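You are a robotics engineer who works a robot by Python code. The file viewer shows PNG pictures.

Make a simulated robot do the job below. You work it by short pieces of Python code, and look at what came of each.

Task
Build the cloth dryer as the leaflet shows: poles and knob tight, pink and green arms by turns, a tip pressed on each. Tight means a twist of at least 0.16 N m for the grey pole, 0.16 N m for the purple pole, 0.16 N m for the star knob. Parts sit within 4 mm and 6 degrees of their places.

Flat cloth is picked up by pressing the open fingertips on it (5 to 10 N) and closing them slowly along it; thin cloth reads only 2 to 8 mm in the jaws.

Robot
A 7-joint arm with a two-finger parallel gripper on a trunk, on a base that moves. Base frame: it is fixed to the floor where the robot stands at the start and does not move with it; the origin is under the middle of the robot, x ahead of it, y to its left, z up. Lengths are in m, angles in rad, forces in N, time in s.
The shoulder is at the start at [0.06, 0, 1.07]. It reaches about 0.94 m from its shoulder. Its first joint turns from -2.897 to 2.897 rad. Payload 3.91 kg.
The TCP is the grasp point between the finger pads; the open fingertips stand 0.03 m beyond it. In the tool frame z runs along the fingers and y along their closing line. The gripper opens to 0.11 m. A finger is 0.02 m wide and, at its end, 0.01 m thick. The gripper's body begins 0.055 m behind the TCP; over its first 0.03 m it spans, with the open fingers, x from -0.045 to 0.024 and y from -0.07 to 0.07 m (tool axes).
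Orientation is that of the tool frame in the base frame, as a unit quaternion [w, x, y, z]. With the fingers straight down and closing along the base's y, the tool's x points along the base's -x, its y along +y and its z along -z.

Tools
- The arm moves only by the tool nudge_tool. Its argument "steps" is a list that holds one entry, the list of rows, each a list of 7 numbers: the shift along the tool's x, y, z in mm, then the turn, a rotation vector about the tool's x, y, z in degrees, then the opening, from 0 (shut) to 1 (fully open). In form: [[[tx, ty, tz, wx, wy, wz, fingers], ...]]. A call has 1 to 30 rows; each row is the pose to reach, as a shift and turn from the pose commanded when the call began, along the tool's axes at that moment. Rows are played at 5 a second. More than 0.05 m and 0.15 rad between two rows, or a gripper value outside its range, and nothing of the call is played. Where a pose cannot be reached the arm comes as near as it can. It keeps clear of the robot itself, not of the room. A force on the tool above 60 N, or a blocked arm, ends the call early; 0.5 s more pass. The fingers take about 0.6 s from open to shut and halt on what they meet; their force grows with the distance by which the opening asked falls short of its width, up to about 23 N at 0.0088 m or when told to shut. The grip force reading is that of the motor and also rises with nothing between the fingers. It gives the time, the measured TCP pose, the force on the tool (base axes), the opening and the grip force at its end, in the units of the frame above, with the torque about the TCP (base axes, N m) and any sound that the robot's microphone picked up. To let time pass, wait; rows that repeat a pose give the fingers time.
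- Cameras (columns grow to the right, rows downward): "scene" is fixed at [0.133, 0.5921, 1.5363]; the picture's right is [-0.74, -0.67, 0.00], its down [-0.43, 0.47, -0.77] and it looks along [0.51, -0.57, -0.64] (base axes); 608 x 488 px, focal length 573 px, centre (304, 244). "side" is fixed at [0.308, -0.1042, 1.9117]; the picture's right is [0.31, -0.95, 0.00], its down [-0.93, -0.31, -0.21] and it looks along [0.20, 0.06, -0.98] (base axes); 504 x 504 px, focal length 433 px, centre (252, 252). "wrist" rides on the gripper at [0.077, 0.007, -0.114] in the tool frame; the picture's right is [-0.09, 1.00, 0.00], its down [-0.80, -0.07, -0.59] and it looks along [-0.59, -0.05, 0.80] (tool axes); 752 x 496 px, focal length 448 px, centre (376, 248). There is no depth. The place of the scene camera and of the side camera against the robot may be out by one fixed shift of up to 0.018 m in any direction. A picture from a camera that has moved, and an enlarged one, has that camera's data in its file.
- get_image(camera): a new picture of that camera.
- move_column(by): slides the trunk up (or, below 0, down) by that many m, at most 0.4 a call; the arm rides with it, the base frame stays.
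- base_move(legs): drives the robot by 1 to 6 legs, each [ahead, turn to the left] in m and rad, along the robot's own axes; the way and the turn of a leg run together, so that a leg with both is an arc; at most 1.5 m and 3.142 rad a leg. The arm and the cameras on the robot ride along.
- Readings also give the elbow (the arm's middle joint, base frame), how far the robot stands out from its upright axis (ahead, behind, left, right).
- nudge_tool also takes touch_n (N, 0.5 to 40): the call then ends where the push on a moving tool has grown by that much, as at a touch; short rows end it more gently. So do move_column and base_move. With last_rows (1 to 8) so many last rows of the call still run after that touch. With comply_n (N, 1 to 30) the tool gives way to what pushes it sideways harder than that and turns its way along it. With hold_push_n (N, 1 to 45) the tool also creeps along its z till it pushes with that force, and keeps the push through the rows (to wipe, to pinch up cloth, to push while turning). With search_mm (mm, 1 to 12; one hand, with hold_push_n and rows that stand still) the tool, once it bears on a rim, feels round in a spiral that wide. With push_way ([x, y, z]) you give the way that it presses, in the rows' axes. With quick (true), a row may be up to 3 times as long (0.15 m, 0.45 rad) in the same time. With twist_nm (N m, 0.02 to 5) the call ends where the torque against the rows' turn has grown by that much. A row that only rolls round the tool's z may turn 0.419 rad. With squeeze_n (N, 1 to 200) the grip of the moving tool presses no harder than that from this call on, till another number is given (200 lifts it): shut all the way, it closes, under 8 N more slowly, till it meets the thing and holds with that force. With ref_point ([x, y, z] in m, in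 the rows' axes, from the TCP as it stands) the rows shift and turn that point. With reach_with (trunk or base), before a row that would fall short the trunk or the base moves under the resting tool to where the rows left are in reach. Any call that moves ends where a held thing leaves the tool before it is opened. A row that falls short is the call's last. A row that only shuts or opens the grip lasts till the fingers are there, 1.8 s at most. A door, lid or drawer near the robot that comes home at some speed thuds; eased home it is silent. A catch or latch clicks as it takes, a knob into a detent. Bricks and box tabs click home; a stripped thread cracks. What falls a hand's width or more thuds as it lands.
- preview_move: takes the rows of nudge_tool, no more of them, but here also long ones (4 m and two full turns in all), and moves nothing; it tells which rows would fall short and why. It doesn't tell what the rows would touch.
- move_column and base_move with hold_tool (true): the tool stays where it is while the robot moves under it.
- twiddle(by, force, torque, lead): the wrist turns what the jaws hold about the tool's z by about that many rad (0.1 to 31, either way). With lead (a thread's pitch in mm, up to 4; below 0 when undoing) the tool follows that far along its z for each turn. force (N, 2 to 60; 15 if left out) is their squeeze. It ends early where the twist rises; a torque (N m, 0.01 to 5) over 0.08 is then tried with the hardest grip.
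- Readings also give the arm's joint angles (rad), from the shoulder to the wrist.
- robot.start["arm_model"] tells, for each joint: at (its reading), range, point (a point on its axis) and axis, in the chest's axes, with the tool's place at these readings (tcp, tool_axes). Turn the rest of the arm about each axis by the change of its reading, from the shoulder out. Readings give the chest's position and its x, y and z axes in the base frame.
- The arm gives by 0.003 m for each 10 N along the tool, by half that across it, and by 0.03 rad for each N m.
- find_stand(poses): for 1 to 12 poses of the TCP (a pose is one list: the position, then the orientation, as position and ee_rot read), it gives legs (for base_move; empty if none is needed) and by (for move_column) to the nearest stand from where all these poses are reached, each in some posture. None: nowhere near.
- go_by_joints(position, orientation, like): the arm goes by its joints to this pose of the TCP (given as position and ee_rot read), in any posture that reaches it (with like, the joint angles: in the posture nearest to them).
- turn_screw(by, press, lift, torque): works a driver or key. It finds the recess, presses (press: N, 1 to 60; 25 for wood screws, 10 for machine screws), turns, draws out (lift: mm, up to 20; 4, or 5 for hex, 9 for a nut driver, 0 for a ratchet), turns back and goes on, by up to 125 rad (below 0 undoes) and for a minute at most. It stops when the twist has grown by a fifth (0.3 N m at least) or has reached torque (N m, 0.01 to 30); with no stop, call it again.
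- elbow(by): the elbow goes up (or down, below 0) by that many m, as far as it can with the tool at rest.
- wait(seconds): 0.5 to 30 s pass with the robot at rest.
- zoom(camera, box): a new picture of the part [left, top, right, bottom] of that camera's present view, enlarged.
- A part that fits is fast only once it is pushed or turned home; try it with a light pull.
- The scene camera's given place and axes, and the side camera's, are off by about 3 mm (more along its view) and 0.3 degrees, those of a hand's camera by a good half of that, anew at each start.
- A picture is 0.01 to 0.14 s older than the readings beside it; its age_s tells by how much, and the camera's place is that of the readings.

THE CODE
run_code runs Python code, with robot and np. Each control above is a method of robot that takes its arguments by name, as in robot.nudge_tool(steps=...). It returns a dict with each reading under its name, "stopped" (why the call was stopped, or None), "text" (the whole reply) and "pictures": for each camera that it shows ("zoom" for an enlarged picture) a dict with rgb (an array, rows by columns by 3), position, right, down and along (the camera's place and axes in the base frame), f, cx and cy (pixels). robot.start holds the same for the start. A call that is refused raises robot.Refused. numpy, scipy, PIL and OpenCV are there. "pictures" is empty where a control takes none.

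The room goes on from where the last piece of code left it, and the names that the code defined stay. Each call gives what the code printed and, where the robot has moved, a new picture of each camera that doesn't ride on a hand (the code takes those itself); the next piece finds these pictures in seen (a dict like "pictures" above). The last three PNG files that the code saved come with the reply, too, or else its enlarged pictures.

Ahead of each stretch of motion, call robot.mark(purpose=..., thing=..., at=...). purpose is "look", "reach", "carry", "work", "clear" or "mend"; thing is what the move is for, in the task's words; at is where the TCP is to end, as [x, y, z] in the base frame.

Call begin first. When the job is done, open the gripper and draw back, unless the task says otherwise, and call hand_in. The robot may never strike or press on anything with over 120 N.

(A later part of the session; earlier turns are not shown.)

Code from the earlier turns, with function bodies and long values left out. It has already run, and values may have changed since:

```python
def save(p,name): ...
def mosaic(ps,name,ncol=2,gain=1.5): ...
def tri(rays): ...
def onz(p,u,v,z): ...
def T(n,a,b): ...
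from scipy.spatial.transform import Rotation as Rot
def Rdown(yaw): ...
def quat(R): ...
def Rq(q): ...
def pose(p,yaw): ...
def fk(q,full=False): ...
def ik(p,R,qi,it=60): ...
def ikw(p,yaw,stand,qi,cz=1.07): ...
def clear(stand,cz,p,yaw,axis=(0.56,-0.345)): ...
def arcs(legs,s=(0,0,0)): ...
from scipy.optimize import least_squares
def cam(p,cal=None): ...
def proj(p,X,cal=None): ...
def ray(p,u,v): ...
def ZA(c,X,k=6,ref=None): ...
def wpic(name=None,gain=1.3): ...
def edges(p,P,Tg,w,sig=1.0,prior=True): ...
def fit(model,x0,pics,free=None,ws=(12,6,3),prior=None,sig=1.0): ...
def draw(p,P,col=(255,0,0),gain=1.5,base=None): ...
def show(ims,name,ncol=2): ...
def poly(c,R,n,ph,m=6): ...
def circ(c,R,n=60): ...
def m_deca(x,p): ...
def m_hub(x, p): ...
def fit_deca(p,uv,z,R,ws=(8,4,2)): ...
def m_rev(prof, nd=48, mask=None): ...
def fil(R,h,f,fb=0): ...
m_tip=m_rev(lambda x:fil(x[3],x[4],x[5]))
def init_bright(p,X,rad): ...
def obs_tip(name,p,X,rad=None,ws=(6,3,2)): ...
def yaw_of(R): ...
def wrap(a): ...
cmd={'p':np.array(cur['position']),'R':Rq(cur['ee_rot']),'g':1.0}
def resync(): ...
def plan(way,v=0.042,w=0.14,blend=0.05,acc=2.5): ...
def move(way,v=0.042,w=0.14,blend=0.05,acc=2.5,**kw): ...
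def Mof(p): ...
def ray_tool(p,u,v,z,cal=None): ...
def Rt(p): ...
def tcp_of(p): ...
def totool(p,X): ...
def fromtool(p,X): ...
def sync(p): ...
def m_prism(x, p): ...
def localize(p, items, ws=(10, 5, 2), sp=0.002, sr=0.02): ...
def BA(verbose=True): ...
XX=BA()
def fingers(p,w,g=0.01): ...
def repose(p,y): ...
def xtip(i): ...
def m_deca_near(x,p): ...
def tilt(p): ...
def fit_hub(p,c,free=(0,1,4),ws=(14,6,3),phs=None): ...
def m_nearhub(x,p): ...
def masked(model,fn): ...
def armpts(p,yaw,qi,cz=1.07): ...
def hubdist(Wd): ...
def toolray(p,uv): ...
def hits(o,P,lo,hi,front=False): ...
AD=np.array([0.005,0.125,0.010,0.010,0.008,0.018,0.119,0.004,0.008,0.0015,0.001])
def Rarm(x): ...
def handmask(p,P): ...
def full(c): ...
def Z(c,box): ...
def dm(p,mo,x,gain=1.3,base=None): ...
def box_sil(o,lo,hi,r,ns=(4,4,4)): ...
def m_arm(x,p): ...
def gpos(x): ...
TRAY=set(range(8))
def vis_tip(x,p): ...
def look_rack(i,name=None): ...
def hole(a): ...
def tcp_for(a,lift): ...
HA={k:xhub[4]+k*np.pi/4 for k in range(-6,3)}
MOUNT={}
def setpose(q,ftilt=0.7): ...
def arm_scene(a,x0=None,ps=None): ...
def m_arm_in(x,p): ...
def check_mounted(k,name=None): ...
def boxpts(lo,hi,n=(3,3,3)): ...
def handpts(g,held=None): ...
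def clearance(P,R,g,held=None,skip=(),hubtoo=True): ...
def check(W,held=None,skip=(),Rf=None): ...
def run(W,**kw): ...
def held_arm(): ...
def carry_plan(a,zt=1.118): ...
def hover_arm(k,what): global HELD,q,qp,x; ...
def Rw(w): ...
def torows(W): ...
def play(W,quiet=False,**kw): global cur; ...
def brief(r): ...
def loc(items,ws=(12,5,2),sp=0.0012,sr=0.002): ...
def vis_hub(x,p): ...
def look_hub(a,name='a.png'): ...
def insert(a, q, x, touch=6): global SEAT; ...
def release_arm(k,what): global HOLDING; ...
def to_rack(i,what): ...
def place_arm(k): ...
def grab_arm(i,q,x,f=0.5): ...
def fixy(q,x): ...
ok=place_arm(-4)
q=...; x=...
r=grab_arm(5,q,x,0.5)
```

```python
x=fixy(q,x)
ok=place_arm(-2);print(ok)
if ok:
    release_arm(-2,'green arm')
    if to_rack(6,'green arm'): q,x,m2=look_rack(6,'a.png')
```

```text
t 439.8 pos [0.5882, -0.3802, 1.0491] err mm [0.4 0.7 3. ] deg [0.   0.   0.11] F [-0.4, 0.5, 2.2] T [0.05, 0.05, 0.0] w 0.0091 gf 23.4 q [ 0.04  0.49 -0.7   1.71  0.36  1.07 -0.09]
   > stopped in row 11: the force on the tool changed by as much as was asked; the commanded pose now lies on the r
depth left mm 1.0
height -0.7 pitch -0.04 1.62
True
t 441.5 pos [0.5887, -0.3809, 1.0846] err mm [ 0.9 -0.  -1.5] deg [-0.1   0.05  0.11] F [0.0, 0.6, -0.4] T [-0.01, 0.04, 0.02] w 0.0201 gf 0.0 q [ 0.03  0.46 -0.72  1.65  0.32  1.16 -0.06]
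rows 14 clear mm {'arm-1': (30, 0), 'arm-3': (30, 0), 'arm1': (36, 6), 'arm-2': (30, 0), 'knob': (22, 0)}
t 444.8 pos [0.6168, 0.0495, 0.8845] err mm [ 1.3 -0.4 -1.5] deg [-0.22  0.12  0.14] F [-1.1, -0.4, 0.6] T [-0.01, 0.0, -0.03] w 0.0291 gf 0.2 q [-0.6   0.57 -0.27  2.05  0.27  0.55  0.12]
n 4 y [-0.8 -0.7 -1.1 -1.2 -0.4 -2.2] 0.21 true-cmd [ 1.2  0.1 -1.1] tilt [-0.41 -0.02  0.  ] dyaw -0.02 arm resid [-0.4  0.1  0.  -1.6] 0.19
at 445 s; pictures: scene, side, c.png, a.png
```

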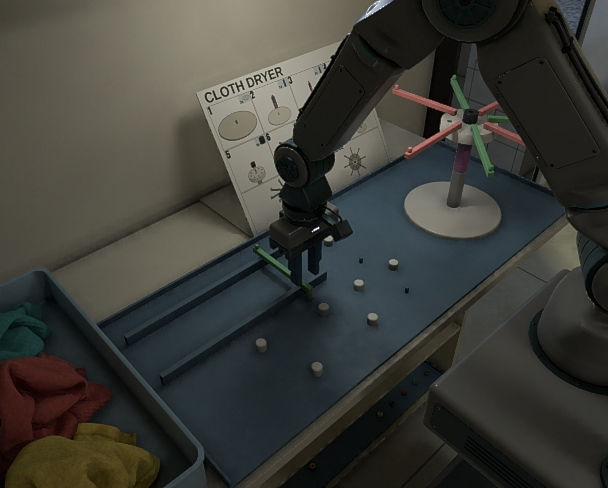

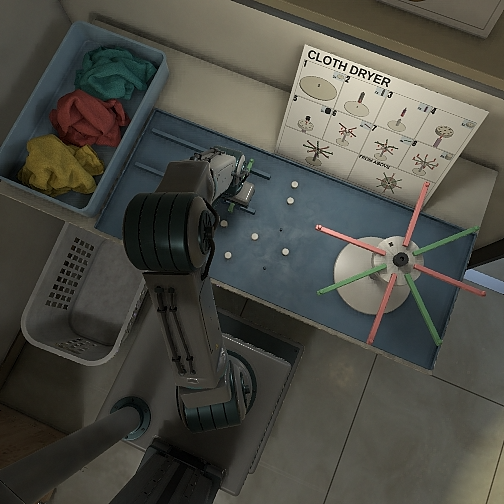

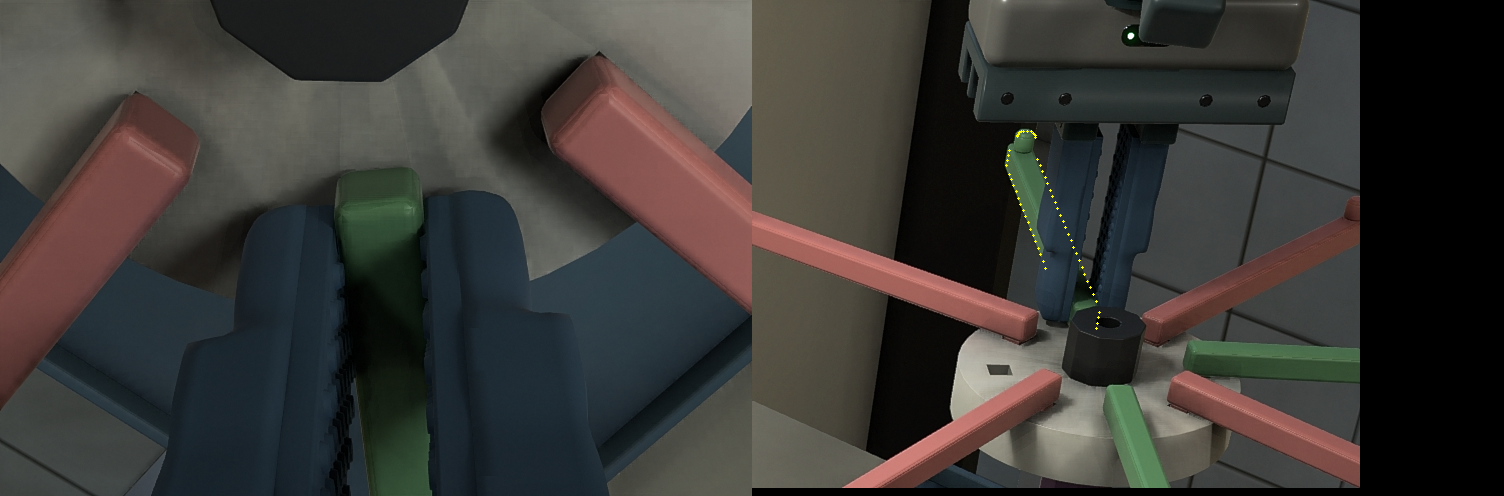

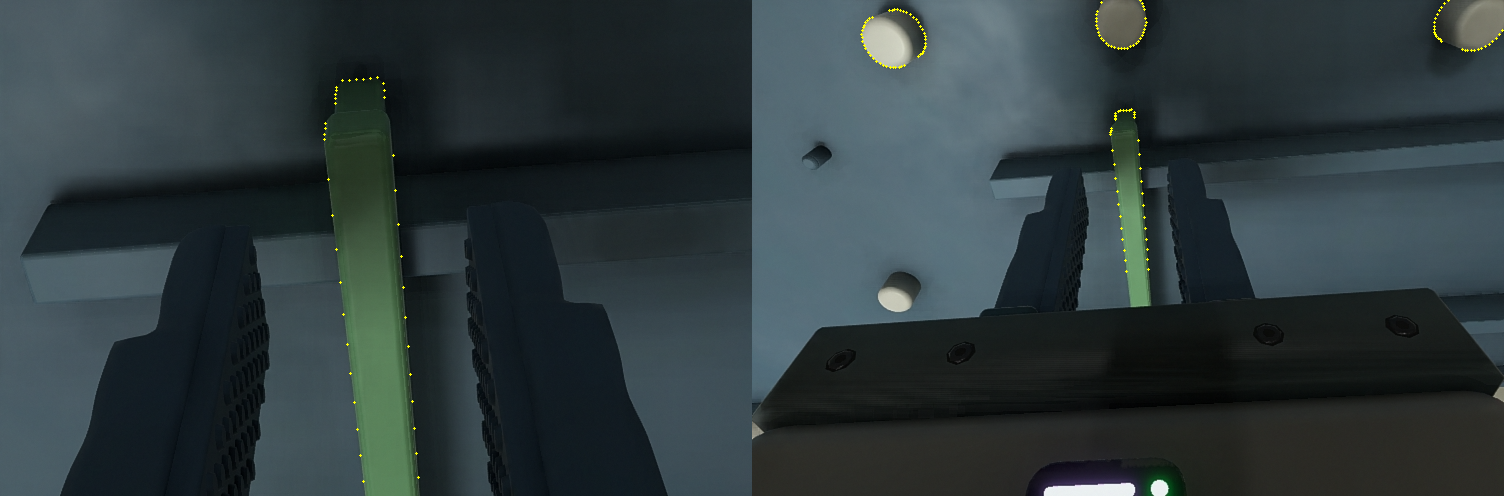

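```python
r=grab_arm(6,q,x,0.6);HELD=held_arm();HOLDING='arm'
if 0.007<r['grip_width']<0.011: hover_arm(0,'green arm')
```

```text
t 447.0 pos [0.6147, 0.0509, 0.8615] err mm [-0.4  0.9  0.5] deg [ 0.11 -0.    0.23] F [0.01, -0.09, 0.04] T [-0.05, 0.02, 0.0] w 0.0091 gf 23.2 q [-0.57  0.62 -0.24  2.06  0.3   0.49  0.09]
held [ 7.1  0.  31.8] 0.25
rows 16 clear mm {'arm-1': (16, 15), 'arm1': (17, 15), 'arm2': (36, 15), 'arm-2': (36, 15), 'hub': (6, 15), 'knob': (19, 15)}
t 450.7 pos [0.5926, -0.3207, 1.0707] err mm [-0.7 -2.  -1.4] deg [ 0.15 -0.07  0.3 ] F [-0.4, 0.0, -0.5] T [-0.01, -0.02, 0.0] w 0.0091 gf 23.2 q [ 0.04  0.35 -0.52  1.78  0.2   1.06 -1.44]
y [-0.1 -2.   0.  -0.1  0.3 -0.5] 0.15 true-cmd [-1.2 -3.5 -0.4] tilt [ 0.24  0.01 -0.  ] yaw-hole -0.01 peg-hole [-1.12 -2.86 23.63] in tool [ 6.7  0.4 31.8] 0.13
scene: dz 0.0 pitch -0.25 0.4
at 451 s; pictures: scene, side, a.png
```

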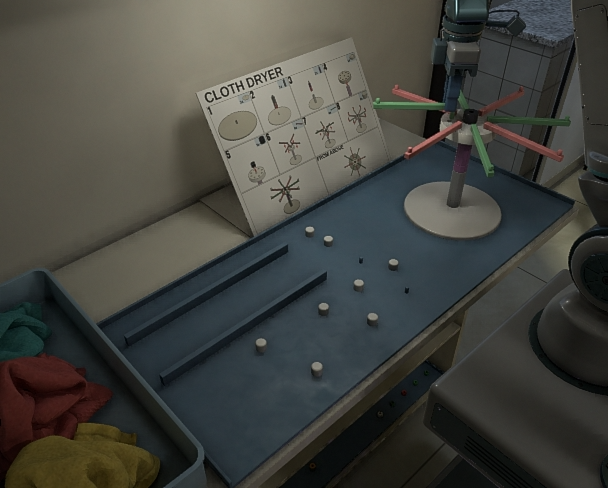

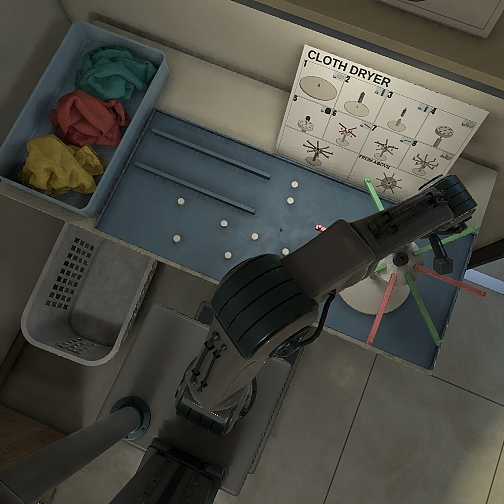

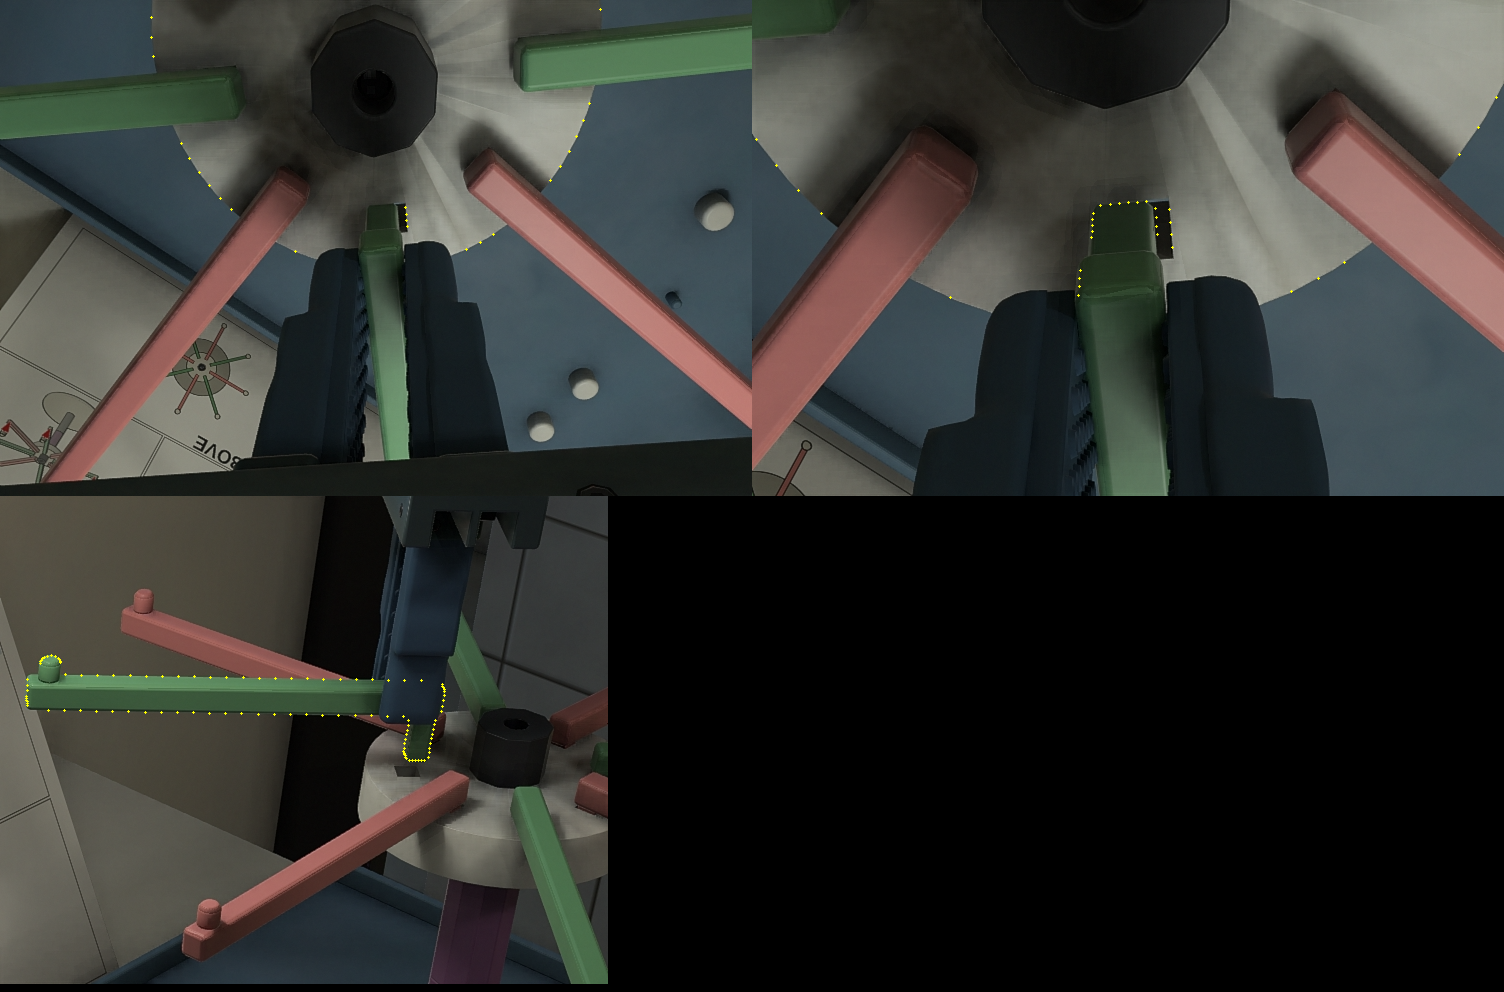

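```python
x[:3]=fromtool(q,[0.00695,0.0001,0.0318])
ok=place_arm(0);print(ok)
if ok: release_arm(0,'green arm')
for j in range(8):
    ps=ZA('scene',XX['tip%d'%j],6);xx,obs,m=fit(m_tip,xtip(j),[ps],free=[0,1],ws=(6,3,2));print(j,np.round((xx[:2]-XX['tip%d'%j][:2])*1000,1),round(m,2))
```

```text
t 453.7 pos [0.5941, -0.3166, 1.0472] err mm [0.9 2.4 1.1] deg [0.11 0.04 0.3 ] F [-0.4, -0.6, 1.0] T [-0.04, 0.06, -0.02] w 0.0091 gf 23.2 q [ 0.05  0.38 -0.51  1.82  0.22  1.   -1.44]
   > stopped in row 11: the force on the tool changed by as much as was asked; the commanded pose now lies on the r
depth left mm -0.9
height 0.2 pitch 0.03 0.3
True
t 455.4 pos [0.5941, -0.3164, 1.0846] err mm [0.9 2.6 0.4] deg [0.11 0.04 0.15] F [0.3, 0.2, 0.4] T [0.01, -0.02, 0.02] w 0.0199 gf 0.0 q [ 0.04  0.33 -0.51  1.77  0.18  1.09 -1.41]
0 [ 0.3 -0.1] 0.31
1 [0.2 0. ] 0.17
2 [ 0.1 -0.1] 0.26
3 [ 0.2 -0. ] 0.26
4 [0.2 0. ] 0.19
5 [0.1 0. ] 0.16
6 [ 0.3 -0. ] 0.22
7 [ 0.1 -0. ] 0.22
at 455 s; pictures: scene, side, c.png
```

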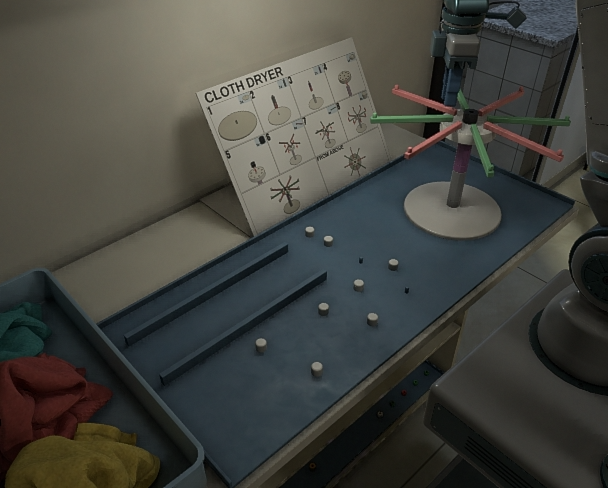

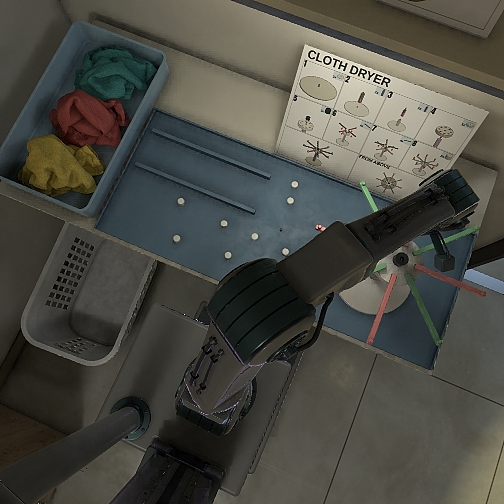

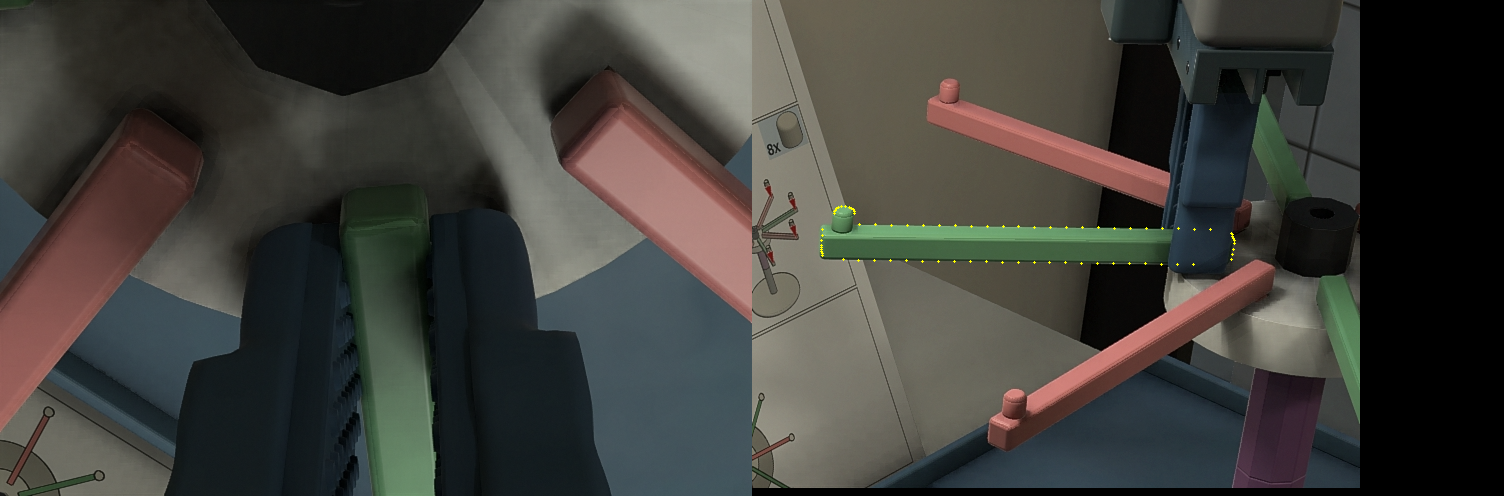

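```python
def plan(way,v=0.042,w=0.14,blend=0.05,acc=2.5):
    K=[np.r_[cmd['p'],cmd['yaw'],cmd['g'],cmd.get('pitch',0)]]
    for a in way:
        a=list(a)+[None]*(6-len(a));K.append(np.array([K[-1][i] if a[i] is None else a[i] for i in range(6)],float))
    D_=[K[0]]
    for i in range(1,len(K)):
        if i<len(K)-1:
            l0=np.linalg.norm((K[i]-K[i-1])[:3]);l1=np.linalg.norm((K[i+1]-K[i])[:3])
            f0=min(blend/max(l0,1e-6),0.5 if i>1 else 0.6);f1=min(blend/max(l1,1e-6),0.5 if i<len(K)-2 else 0.6)
            A=K[i]+(K[i-1]-K[i])*f0;B_=K[i]+(K[i+1]-K[i])*f1
            D_+=list(np.linspace(D_[-1],A,20)[1:]);t=np.linspace(0,1,20)[1:,None];D_+=list((1-t)**2*A+2*t*(1-t)*K[i]+t**2*B_)
        else: D_+=list(np.linspace(D_[-1],K[i],20)[1:])
    D_=np.array(D_);d=np.diff(D_,axis=0)
    s=np.r_[0,np.cumsum(np.maximum(np.maximum(np.linalg.norm(d[:,:3],axis=1)/v,np.hypot(d[:,3],d[:,5])/w),1e-6))]
    n=max(int(np.ceil(s[-1]+acc)),3);t=np.linspace(0,n,400);a=min(acc,n/2)
    vel=np.clip(np.minimum(t,n-t)/a,0,1);S_=np.cumsum(vel);S_=(S_-S_[0])/(S_[-1]-S_[0])*s[-1]
    ss=np.interp(np.arange(1,n+1),t,S_)
    return np.stack([np.interp(ss,s,D_[:,i]) for i in range(6)],1)
def handpts(g,held=None):
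    w=g*0.055+ (0.005 if held=='arm' else 0.009 if held=='tip' else 0)
    P=[boxpts([-0.01,s*w,-0.055],[0.01,s*(w+0.012),0.03],(3,2,8)) for s in (-1,1)]
    P+=[boxpts([-0.026,-0.072,-0.115],[0.026,0.072,-0.052],(5,11,6)),boxpts([-0.047,-0.03,-0.115],[0,0.03,-0.052],(3,5,6)),boxpts([0.04,-0.02,-0.15],[0.112,0.03,-0.095],(6,4,5))]
    for z in np.linspace(-0.26,-0.115,14): P.append(circ([0,0,z],0.068 if z<-0.15 else 0.052,28)[0])
    if held=='tip': P+=[boxpts([-0.009,-0.009,0.02],[0.009,0.009,0.036],(3,3,2))]
    return np.vstack(P)
YT=np.radians(-65)
for j in range(8):
    T_=XX['tip%d'%j]
    for pit in ([0] if j!=2 else [0,-0.2,-0.3,-0.35,0.3]):
        R=Rw([0,0,0,YT,0,pit]);c=T_-[0,0,0.0075]-R@[0,0,0.026]
        cl=[min(clearance(c+[0,0,dz],R,0.31).items(),key=lambda kv:kv[1]) for dz in np.arange(0,0.26,0.01)]
        m=min(cl,key=lambda kv:kv[1]);print(j,pit,'at grasp',cl[0][0],round(cl[0][1]*1000),'straight up',m[0],round(m[1]*1000),'wrist',np.round(c+R@[0,0,-0.205],3))
```

```text
0 0 at grasp leaflet 34 straight up leaflet 34 wrist [ 0.728 -0.087  1.047]
1 0 at grasp arm1 54 straight up arm1 47 wrist [ 0.682 -0.09   1.047]
2 0 at grasp arm1 0 straight up arm1 0 wrist [ 0.547 -0.118  1.047]
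2 -0.2 at grasp arm1 18 straight up arm1 17 wrist [ 0.528 -0.076  1.042]
2 -0.3 at grasp arm1 37 straight up arm1 25 wrist [ 0.518 -0.056  1.037]
2 -0.35 at grasp arm1 47 straight up arm1 30 wrist [ 0.514 -0.046  1.033]
2 0.3 at grasp arm1 1 straight up arm1 0 wrist [ 0.576 -0.18   1.037]
3 0 at grasp arm1 62 straight up arm1 62 wrist [ 0.561 -0.031  1.047]
4 0 at grasp arm1 149 straight up arm1 149 wrist [0.569 0.056 1.047]
5 0 at grasp arm1 126 straight up arm1 126 wrist [0.493 0.019 1.047]
6 0 at grasp bin 89 straight up bin 89 wrist [0.592 0.183 1.047]
7 0 at grasp bin 118 straight up bin 118 wrist [0.494 0.159 1.047]
at 455 s; pictures: none, as the robot has not moved
```

```python
ZT=0.0262  # tool z of the tip's middle when gripped
def tip_grasp(j,pit=0,c=None):
    c=(XX['tip%d'%j] if c is None else c)-[0,0,0.0076];return c-Rw([0,0,0,YT,0,pit])@[0,0,ZT]+[0,0,0.009*np.sin(abs(pit))]
def to_tip(j,pit=0):
    g=tip_grasp(j,pit);p=cmd['p'].copy();y0=cmd['yaw']
    way=[]
    mid=np.array([g[0]+0.25*(p[0]-g[0]),min(g[1],-0.06) if g[1]<-0.02 else -0.06,1.105])
    if g[1]<-0.06: mid=np.array([g[0],g[1]+ (0.03 if pit else 0.0),1.105])
    f=0.75
    W=plan([(*mid,y0+(YT-y0)*(1 if g[1]<-0.06 else f),0.33,pit),(g[0],g[1]+(0.012 if pit else 0),0.94,YT,0.33,pit),(g[0],g[1],g[2]+0.023)],v=0.046,w=0.148,blend=0.05,acc=2)
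    b=check(W,Rf=Rw)
    if min(v for n,(v,_) in b.items())<0.012: print('too close');return None
    robot.mark(purpose='reach',thing='tip',at=[float(v) for v in g])
    return run(W)
def look_tip(j,name='a.png'):
    pf=wpic();pz=ZA('wrist',XX['tip%d'%j]-[0,0,0.006],3.5,pf)
    its=[(pz,vis_tip,xtip(j))]
    for i in TRAY:
        u,v=proj(pf,XX['tip%d'%i])
        if i!=j and 15<u<735 and 10<v<285: its.append((ZA('wrist',XX['tip%d'%i]-[0,0,0.006],3,pf),vis_tip,xtip(i)))
    y,m=loc(its,ws=(30,14,6,3,2));q=repose(pz,y)
    x,obs,m2=fit(vis_tip,xtip(j),[q],free=[0,1],ws=(4,2))
    print('n',len(its),'y',np.round(y*1000,1),round(m,2),'true-cmd',np.round((tcp_of(q)-cmd['p'])*1000,1),'rot err',np.round(np.degrees(Rot.from_matrix(Rt(q)@cmd['R'].T).as_rotvec()),2),'resid',np.round((x-xtip(j))[:2]*1000,1),round(m2,2))
    if name: show([dm(q,vis_tip,x,1),pf['rgb']],name)
    return q,x,m2
if to_tip(3): q,x,m2=look_tip(3)
def m_arm_top(x,p):
    P,Tg,v=m_arm(x,p);L=(P-x[:3])@Rarm(x);return P,Tg,v&(L[:,2]>-0.0001)&(L[:,0]>0.03)
def check_mounted(k,cams=('scene','side')):
    a=HA[k];c=hole(a)+0.1*np.array([np.cos(a),np.sin(a),0.1]);pp=[ZA(cn,c,6) for cn in cams]
    best=None
    for dy in (-0.03,-0.015,0,0.015,0.03):
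        x0=np.r_[hole(a)+[0,0,0.0007],a+dy,0.038,0]
        x,obs,m=fit(m_arm_top,x0,pp,free=[0,1,2,3,4],ws=(6,4,2),prior=lambda x:np.r_[(x[:3]-x0[:3])/0.0004,(x[4]-0.038)/0.004])
        sc=0
        for p in pp:
            P,Tg,v=m_arm_top(x,p);e,n,ok,b=edges(p,P,Tg,2);sc+=(b*ok*v*(np.linalg.norm(e-proj(p,P),axis=1)<1.2)).sum()
        if best is None or sc>best[2]: best=(x,m,sc)
    x,m,_=best
    print('arm',k,'peg off',np.round((x[:3]-hole(a))*1000,1),'yaw',round(np.degrees(x[3]-a),2),'pitch',round(np.degrees(x[4]),2),round(m,2),'pin',np.round(pin_of(x),4))
    return x,[dm(p,m_arm_top,x,1.3) for p in pp]
def pin_of(x): return x[:3]+Rarm(x)@[AD[6],0,AD[3]]
xm,ims=check_mounted(0);show(ims,'b.png')
```

```text
rows 17 clear mm {'arm-1': (29, 0), 'arm1': (28, 0), 'arm0': (27, 0), 'hub': (38, 0), 'knob': (30, 0)}
t 459.2 pos [0.562, -0.0294, 0.8655] err mm [1.1 1.3 0.3] deg [ 0.41  0.01 -0.09] F [-0.5, -0.2, -0.9] T [0.02, -0.01, 0.0] w 0.0358 gf 0.1 q [-0.47  0.52 -0.3   2.28  0.42  0.39  0.84]
n 1 y [-0.3  0.6  0.7  0.2  0.1 -0. ] 0.18 true-cmd [1.2 2.6 0.8] rot err [ 0.34  0.02 -0.03] resid [-0.  0.] 0.19
arm 0 peg off [0.2 1.1 0.9] yaw 0.14 pitch 2.14 0.46 pin [ 0.6951 -0.2313  1.0229]
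at 459 s; pictures: scene, side, a.png, b.png
```

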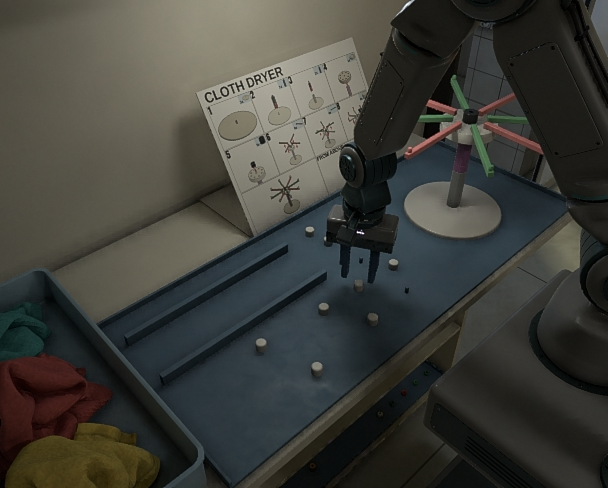

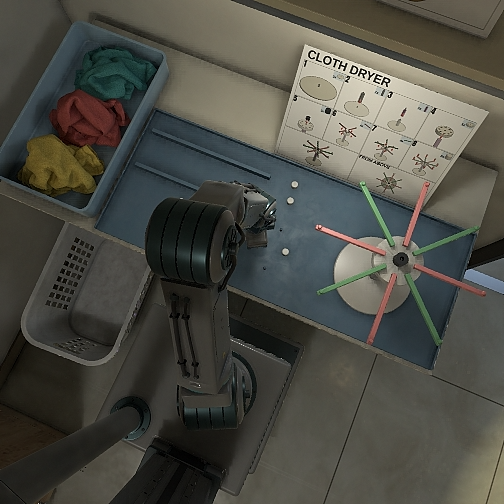

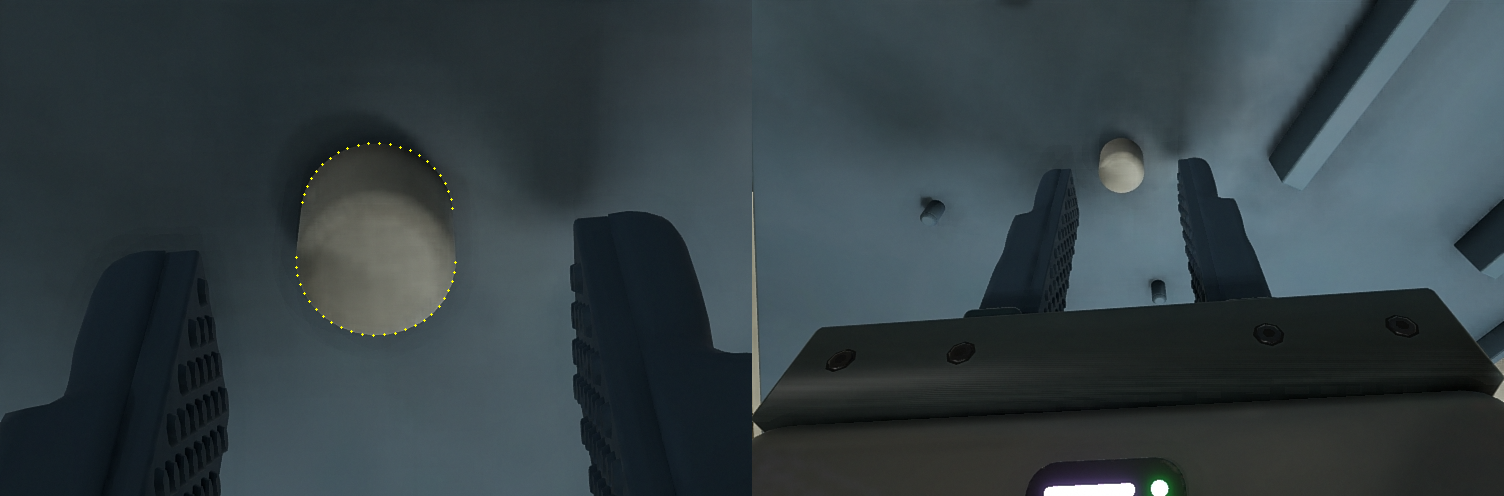

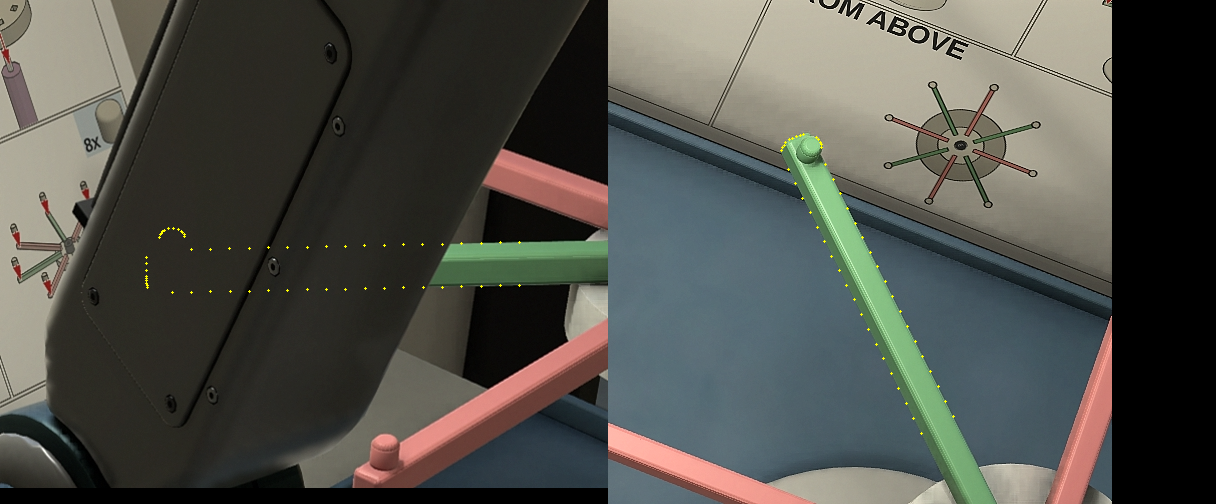

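```python
for k in (0,1,2,-1,-2,-3,-4,-5):
    MOUNT[k],ims=check_mounted(k,('side',))
def grab_tip(j,q,x,pit=0,f=0.5):
    global TIPH,HOLDING
    setpose(q,f);g=tip_grasp(j,pit,x[:3])
    W=plan([(g[0],g[1],g[2]+0.012,YT,0.3,pit),(*g,YT,0.27,pit)],v=0.012,acc=1.5,blend=0.004)
    t=[*g,YT];r=play(list(W)+[t+[0.18,pit],t+[0,pit],t+[0,pit],t+[0,pit]]);TRAY.discard(j);HOLDING='tip'
    pf=wpic();pz=ZA('wrist',x[:3]-[0,0,0.006],4,pf)
    h0=(x[:3]-g)@Rw(t+[0,pit])
    xx,obs,m=fit(vis_tip,np.r_[fromtool(pz,h0),x[3:]],[pz],free=[0,1],ws=(20,8,3,2));TIPH=totool(pz,xx[:3])
    print('tip top in tool',np.round(TIPH*1000,1),'planned',np.round(h0*1000,1),round(m,2));return r
def hover_tip(k,pit=0,gap=0.017):
    g=cmd['p'].copy();R=Rw([0,0,0,YT,0,pit]);pin=pin_of(MOUNT[k])
    t=pin+[0,0,0.008+gap+0.0153]-R@TIPH
    zt=1.112
    if g[1]<-0.06: way=[(g[0],g[1],0.87,YT,0,pit),(g[0],g[1]+(0.03 if pit else 0.0),zt)]
    else: way=[(g[0],g[1],0.92,YT,0,pit),(g[0]+0.25*(t[0]-g[0]),min(g[1],-0.06) if g[1]<-0.02 else -0.06,zt)]
    W=plan(way+[(t[0],t[1],zt),t],v=0.046,w=0.148,blend=0.05,acc=2)
    b=check(W,'tip',Rf=Rw)
    if min(v for n,(v,_) in b.items())<0.011: print('too close');return None
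    pv=robot.preview_move(steps=[torows(W[:30])])['text']
    if pv!='every row is in reach': print(pv);return None
    robot.mark(purpose='carry',thing='tip',at=[float(v) for v in t-[0,0,0.008+gap]])
    return run(W)
r=grab_tip(3,q,x)
if 0.014<r['grip_width']<0.02 and hover_tip(0):
    pf=wpic();pin=pin_of(MOUNT[0]);pz=ZA('wrist',pin+[0,0,0.018],3,pf);ps=ZA('scene',pin+[0,0,0.02],6)
    xt=np.r_[fromtool(pz,TIPH),0.009,0.0153,0.003]
    show([dm(p,m_arm_top,MOUNT[0],1,dm(p,vis_tip,xt,1.2)) for p in (pz,ps)]+[pf['rgb']],'a.png')
```

```text
arm 0 peg off [0.3 1.1 0.7] yaw 0.13 pitch 2.18 0.41 pin [ 0.6952 -0.2313  1.0227]
arm 1 peg off [0.1 1.4 0.7] yaw -0.11 pitch 2.18 0.27 pin [ 0.5747 -0.1689  1.0227]
arm 2 peg off [0.8 0.4 0.7] yaw -0.03 pitch 2.19 0.19 pin [ 0.4457 -0.2112  1.0226]
arm -1 peg off [-4.   1.   0.7] yaw -0.13 pitch 2.19 0.39 pin [ 0.7324 -0.3615  1.0226]
arm -2 peg off [0.2 0.9 0.7] yaw 0.02 pitch 2.17 0.26 pin [ 0.6743 -0.4821  1.0227]
arm -3 peg off [-0.1  0.3  0.6] yaw 0.04 pitch 2.21 0.24 pin [ 0.5445 -0.524   1.0225]
arm -4 peg off [-0.7  0.6  0.6] yaw -0.07 pitch 2.18 0.27 pin [ 0.4229 -0.4613  1.0226]
arm -5 peg off [-0.8  0.6  0.7] yaw -0.14 pitch 2.19 0.27 pin [ 0.3817 -0.3315  1.0226]
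t 461.7 pos [0.5609, -0.03, 0.8432] err mm [-0.   0.7  1. ] deg [0.22 0.13 0.  ] F [-0.17, -0.16, 0.08] T [0.02, 0.01, -0.02] w 0.017 gf 23.3 q [-0.42  0.57 -0.26  2.29  0.45  0.33  0.81]
tip top in tool [-1.9 -0.1 18.6] planned [ 0.   0.  18.6] 0.48
rows 13 clear mm {'arm0': (11, 12)}
t 464.7 pos [0.694, -0.2304, 1.081] err mm [-0.5 -0.8 -0.6] deg [0.   0.   0.16] F [-0.2, -0.4, -1.0] T [-0.01, 0.02, 0.0] w 0.017 gf 23.2 q [-0.2   0.49 -0.57  1.57  0.28  1.17  0.6 ]
at 465 s; pictures: scene, side, a.png
```

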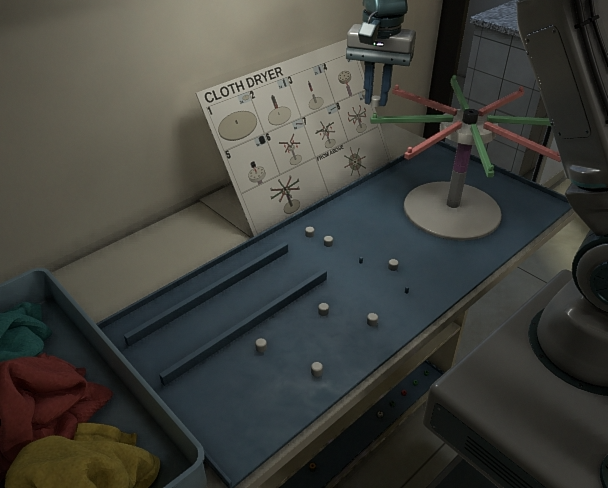

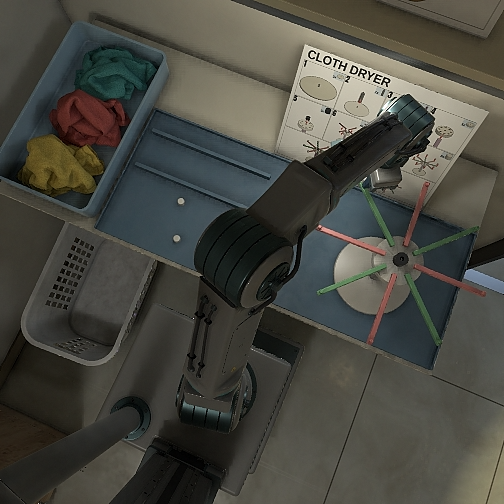

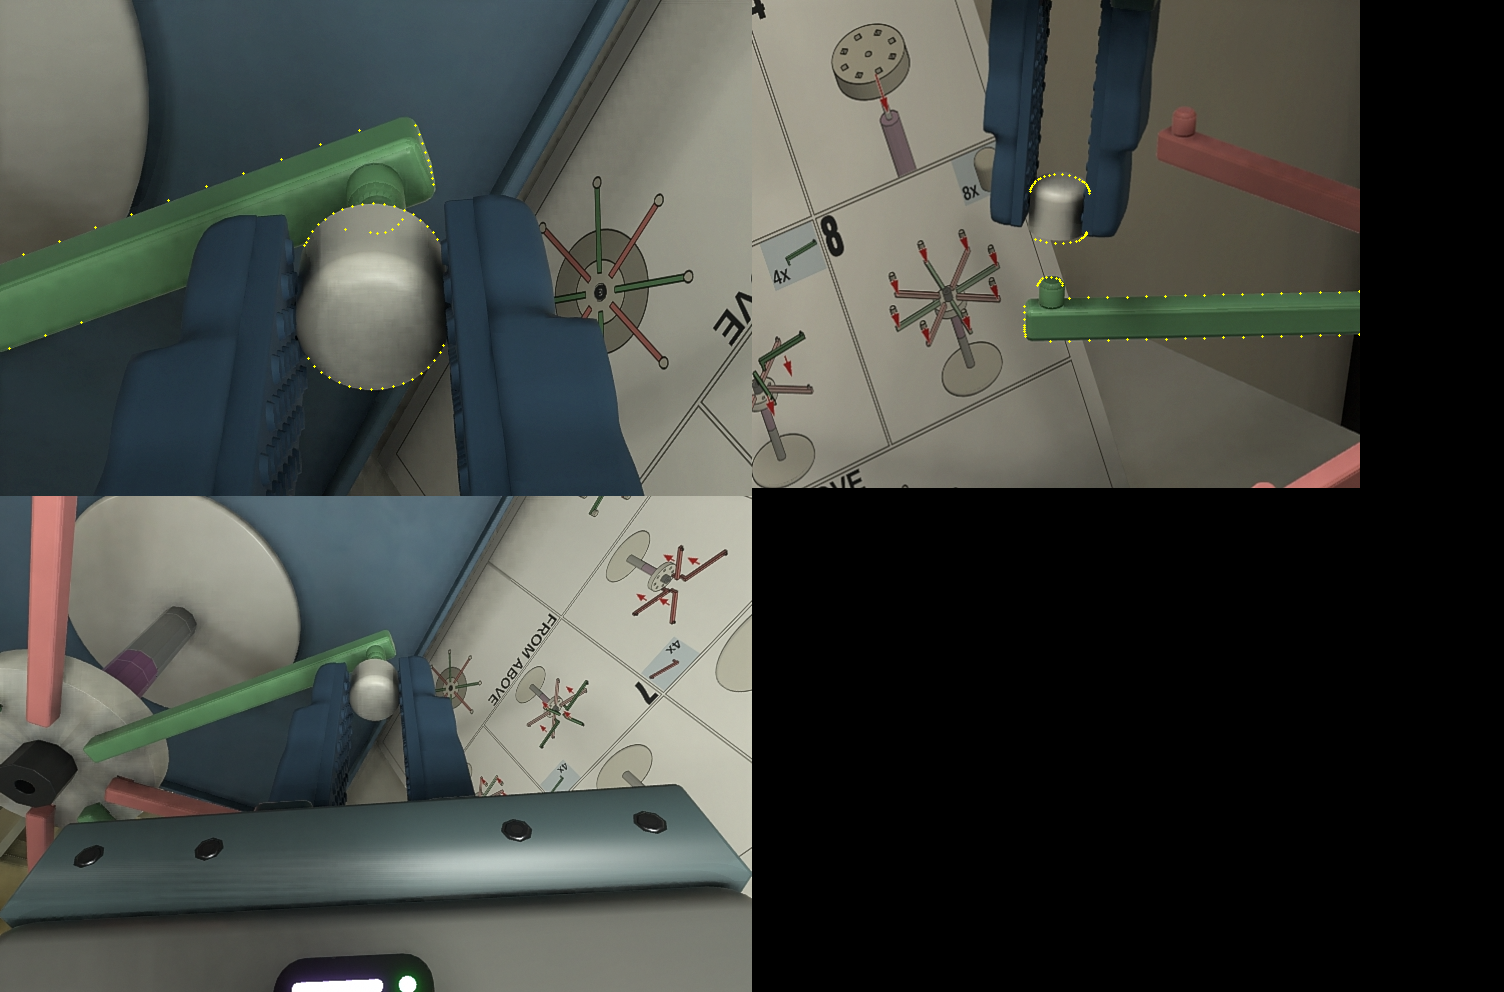

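```python
def fingermask(p,pw,P):
    o,_=cam(p);o=totool(pw,o);Q=totool(pw,P);w=pw['w']/2
    m=hits(o,Q,[-0.05,-0.08,-0.1],[0.0255,0.08,-0.051],True)
    for s in (-1,1):
        ys=sorted([s*(w-0.0008),s*(w+0.0125)]);m|=hits(o,Q,[-0.011,ys[0],-0.06],[0.011,ys[1],0.031],p['cam']=='wrist')
        ys=sorted([s*(w-0.0003),s*(w+0.019)]);m|=hits(o,Q,[-0.012,ys[0],-0.06],[0.012,ys[1],0.011],True)
    return m
def look_pin(k,name='a.png',use_scene=True,ws=(24,12,6,3,2)):
    pf=wpic();xa0=MOUNT[k].copy();pin=pin_of(xa0);tp=fromtool(pf,TIPH)
    pz=ZA('wrist',0.5*(pin+tp),3,pf);ps=ZA('scene',0.5*(pin+tp),6);pics=[pz,ps] if use_scene else [pz]
    for p in pics: edges(p,pin[None],np.ones((1,3)),2)
    def unpack(y):
        q=repose(pz,np.r_[y[:3],0,0,0]);xa=xa0.copy();xa[:3]+=y[3:6];xa[3]+=y[9];xa[:3]+=pin+y[3:6]-pin_of(xa)
        return q,xa,np.r_[fromtool(q,TIPH+y[6:9]),0.009,0.0153,0.003]
    def pts(y,p):
        q,xa,xt=unpack(y);pp=q if p is pz else p;o,_=cam(pp)
        P1,T1,V1=m_arm_top(xa,pp);P2,T2,V2=m_tip(xt,pp)
        V1=V1&~hits(o,P1,xt[:3]-[0.0085,0.0085,0.0158],xt[:3]+[0.0085,0.0085,0.0005])
        P=np.vstack([P1,P2]);return pp,P,np.vstack([T1,T2]),np.r_[V1,V2]&~fingermask(pp,q,P)
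    y=np.zeros(10);sig=np.array([.001,.001,.001,.002,.002,.001,.001,.0003,.0007,.01])
    for w in ws:
        ob=[]
        for p in pics:
            pp,P,Tg,V=pts(y,p);ww=w if p is pz else max(2,min(8,w//2));e,n,ok,b=edges(pp,P,Tg,ww);ob.append((p,e,n,ok&V,max(0.6,ww/4)))
        def g(y):
            out=[]
            for p,e,n,v,c in ob:
                pp,P,_,_=pts(y,p);r=((proj(pp,P)-e)*n).sum(1)[v];out.append(np.sign(r)*c*np.sqrt(np.log1p((r/c)**2)))
            return out
        y=least_squares(lambda y:np.concatenate(g(y)+[y/sig]),y,x_scale=1e-3,max_nfev=25).x
    q,xa,xt=unpack(y);ptop=xa[:3]+Rarm(xa)@[AD[6],0,AD[3]+0.005];rel=xt[:3]-[0,0,0.0153]-ptop
    print('y',np.round(y*1000,1),'res',[round(np.median(abs(r)),2) for r in g(y)],'tip bottom - pin',np.round(rel*1000,2),'true-cmd',np.round((tcp_of(q)-cmd['p'])*1000,1),'rot',np.round(np.degrees(Rot.from_matrix(Rt(q)@cmd['R'].T).as_rotvec()),2))
    if name:
        ims=[]
        for p in pics:
            pp,P,Tg,V=pts(y,p);ims.append(draw(pp,P[V],gain=1.2,col=(255,255,0)))
        show(ims,name)
    return q,xa,xt,rel
q,xa,xt,rel=look_pin(0)
```

```text
y [-0.4 -0.5  0.6  0.1 -0.8 -0.   0.2  0.  -0.3 -1.4] res [np.float64(0.2), np.float64(0.37)] tip bottom - pin [-1.21  0.61 21.05] true-cmd [-1.  -0.2  0.7] rot [ 0.08 -0.07  0.14]
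at 465 s; pictures: a.png
```

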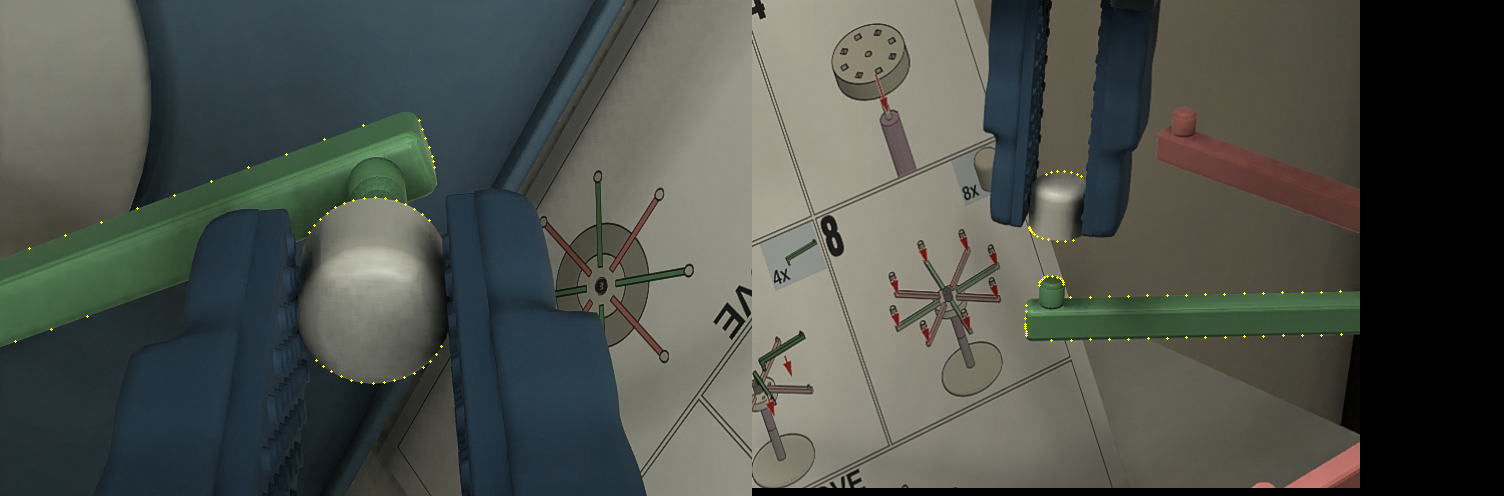

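```python
def tip_seat(q,xa,xt,rel):
    global SEAT,TIPH
    cmd['p']=tcp_of(q);TIPH=totool(q,xt[:3]);SEAT=cmd['p']-rel-[0,0,0.005];return rel[2]+0.005
def trow(h,g=0): return [*(SEAT+[0,0,h]),YT,g,cmd.get('pitch',0)]
def tip_gap(k,xa,name=None):
    pin=pin_of(xa);ps=ZA('scene',pin+[0,0,0.01],6);pf=wpic();pz=ZA('wrist',pin+[0,0,0.005],3.5,pf)
    def ma(x,p):
        P,Tg,v=m_arm_top(x,p);L=(P-x[:3])@Rarm(x);return P,Tg,v&(L[:,2]<0.0112)&~fingermask(p,pz,P)&((L[:,0]<0.125)|(L[:,2]<0.005))
    def mt(x,p):
        P,Tg,v=m_tip(x,p);return P,Tg,v&~fingermask(p,pz,P)
    x1,obs,m1=fit(ma,xa,[ps],free=[4],ws=(10,5,2))
    p1=pin_of(x1);x2,obs,m2=fit(mt,np.r_[p1[:2],fromtool(pz,TIPH)[2],0.009,0.0153,0.003],[ps],free=[2],ws=(6,3,2))
    print('pitch',round(np.degrees(x1[4]),2),'pin base z',round(p1[2],4),'gap under tip mm',round((x2[2]-0.0153-p1[2])*1000,1),round(m1,2),round(m2,2))
    if name: show([dm(ps,mt,x2,1,dm(ps,ma,x1,1.4)),pz['rgb']],name)
    return (x2[2]-0.0153-p1[2])
h0=tip_seat(q,xa,xt,rel)
r=play([trow(h) for h in (h0-0.003,h0-0.008,0.013,0.010,0.008,0.0065,0.005,0.0035,0.002,0.0005,-0.001,-0.0025)],touch_n=3)
if r['stopped']: cmd['p'][2]=r['position'][2]
print('height over seat',(r['position'][2]-SEAT[2])*1000)
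tip_gap(0,xa,'a.png')
```

```text
t 467.5 pos [0.6959, -0.2301, 1.0543] err mm [1.2 0.3 0.6] deg [0.   0.   0.16] F [-0.2, -0.1, 2.7] T [0.03, 0.03, 0.0] w 0.017 gf 23.1 q [-0.21  0.52 -0.59  1.6   0.32  1.11  0.58]
height over seat -1.9002440923137076
pitch 5.07 pin base z 1.0156 gap under tip mm 6.0 0.68 0.79
at 468 s; pictures: scene, side, a.png
```

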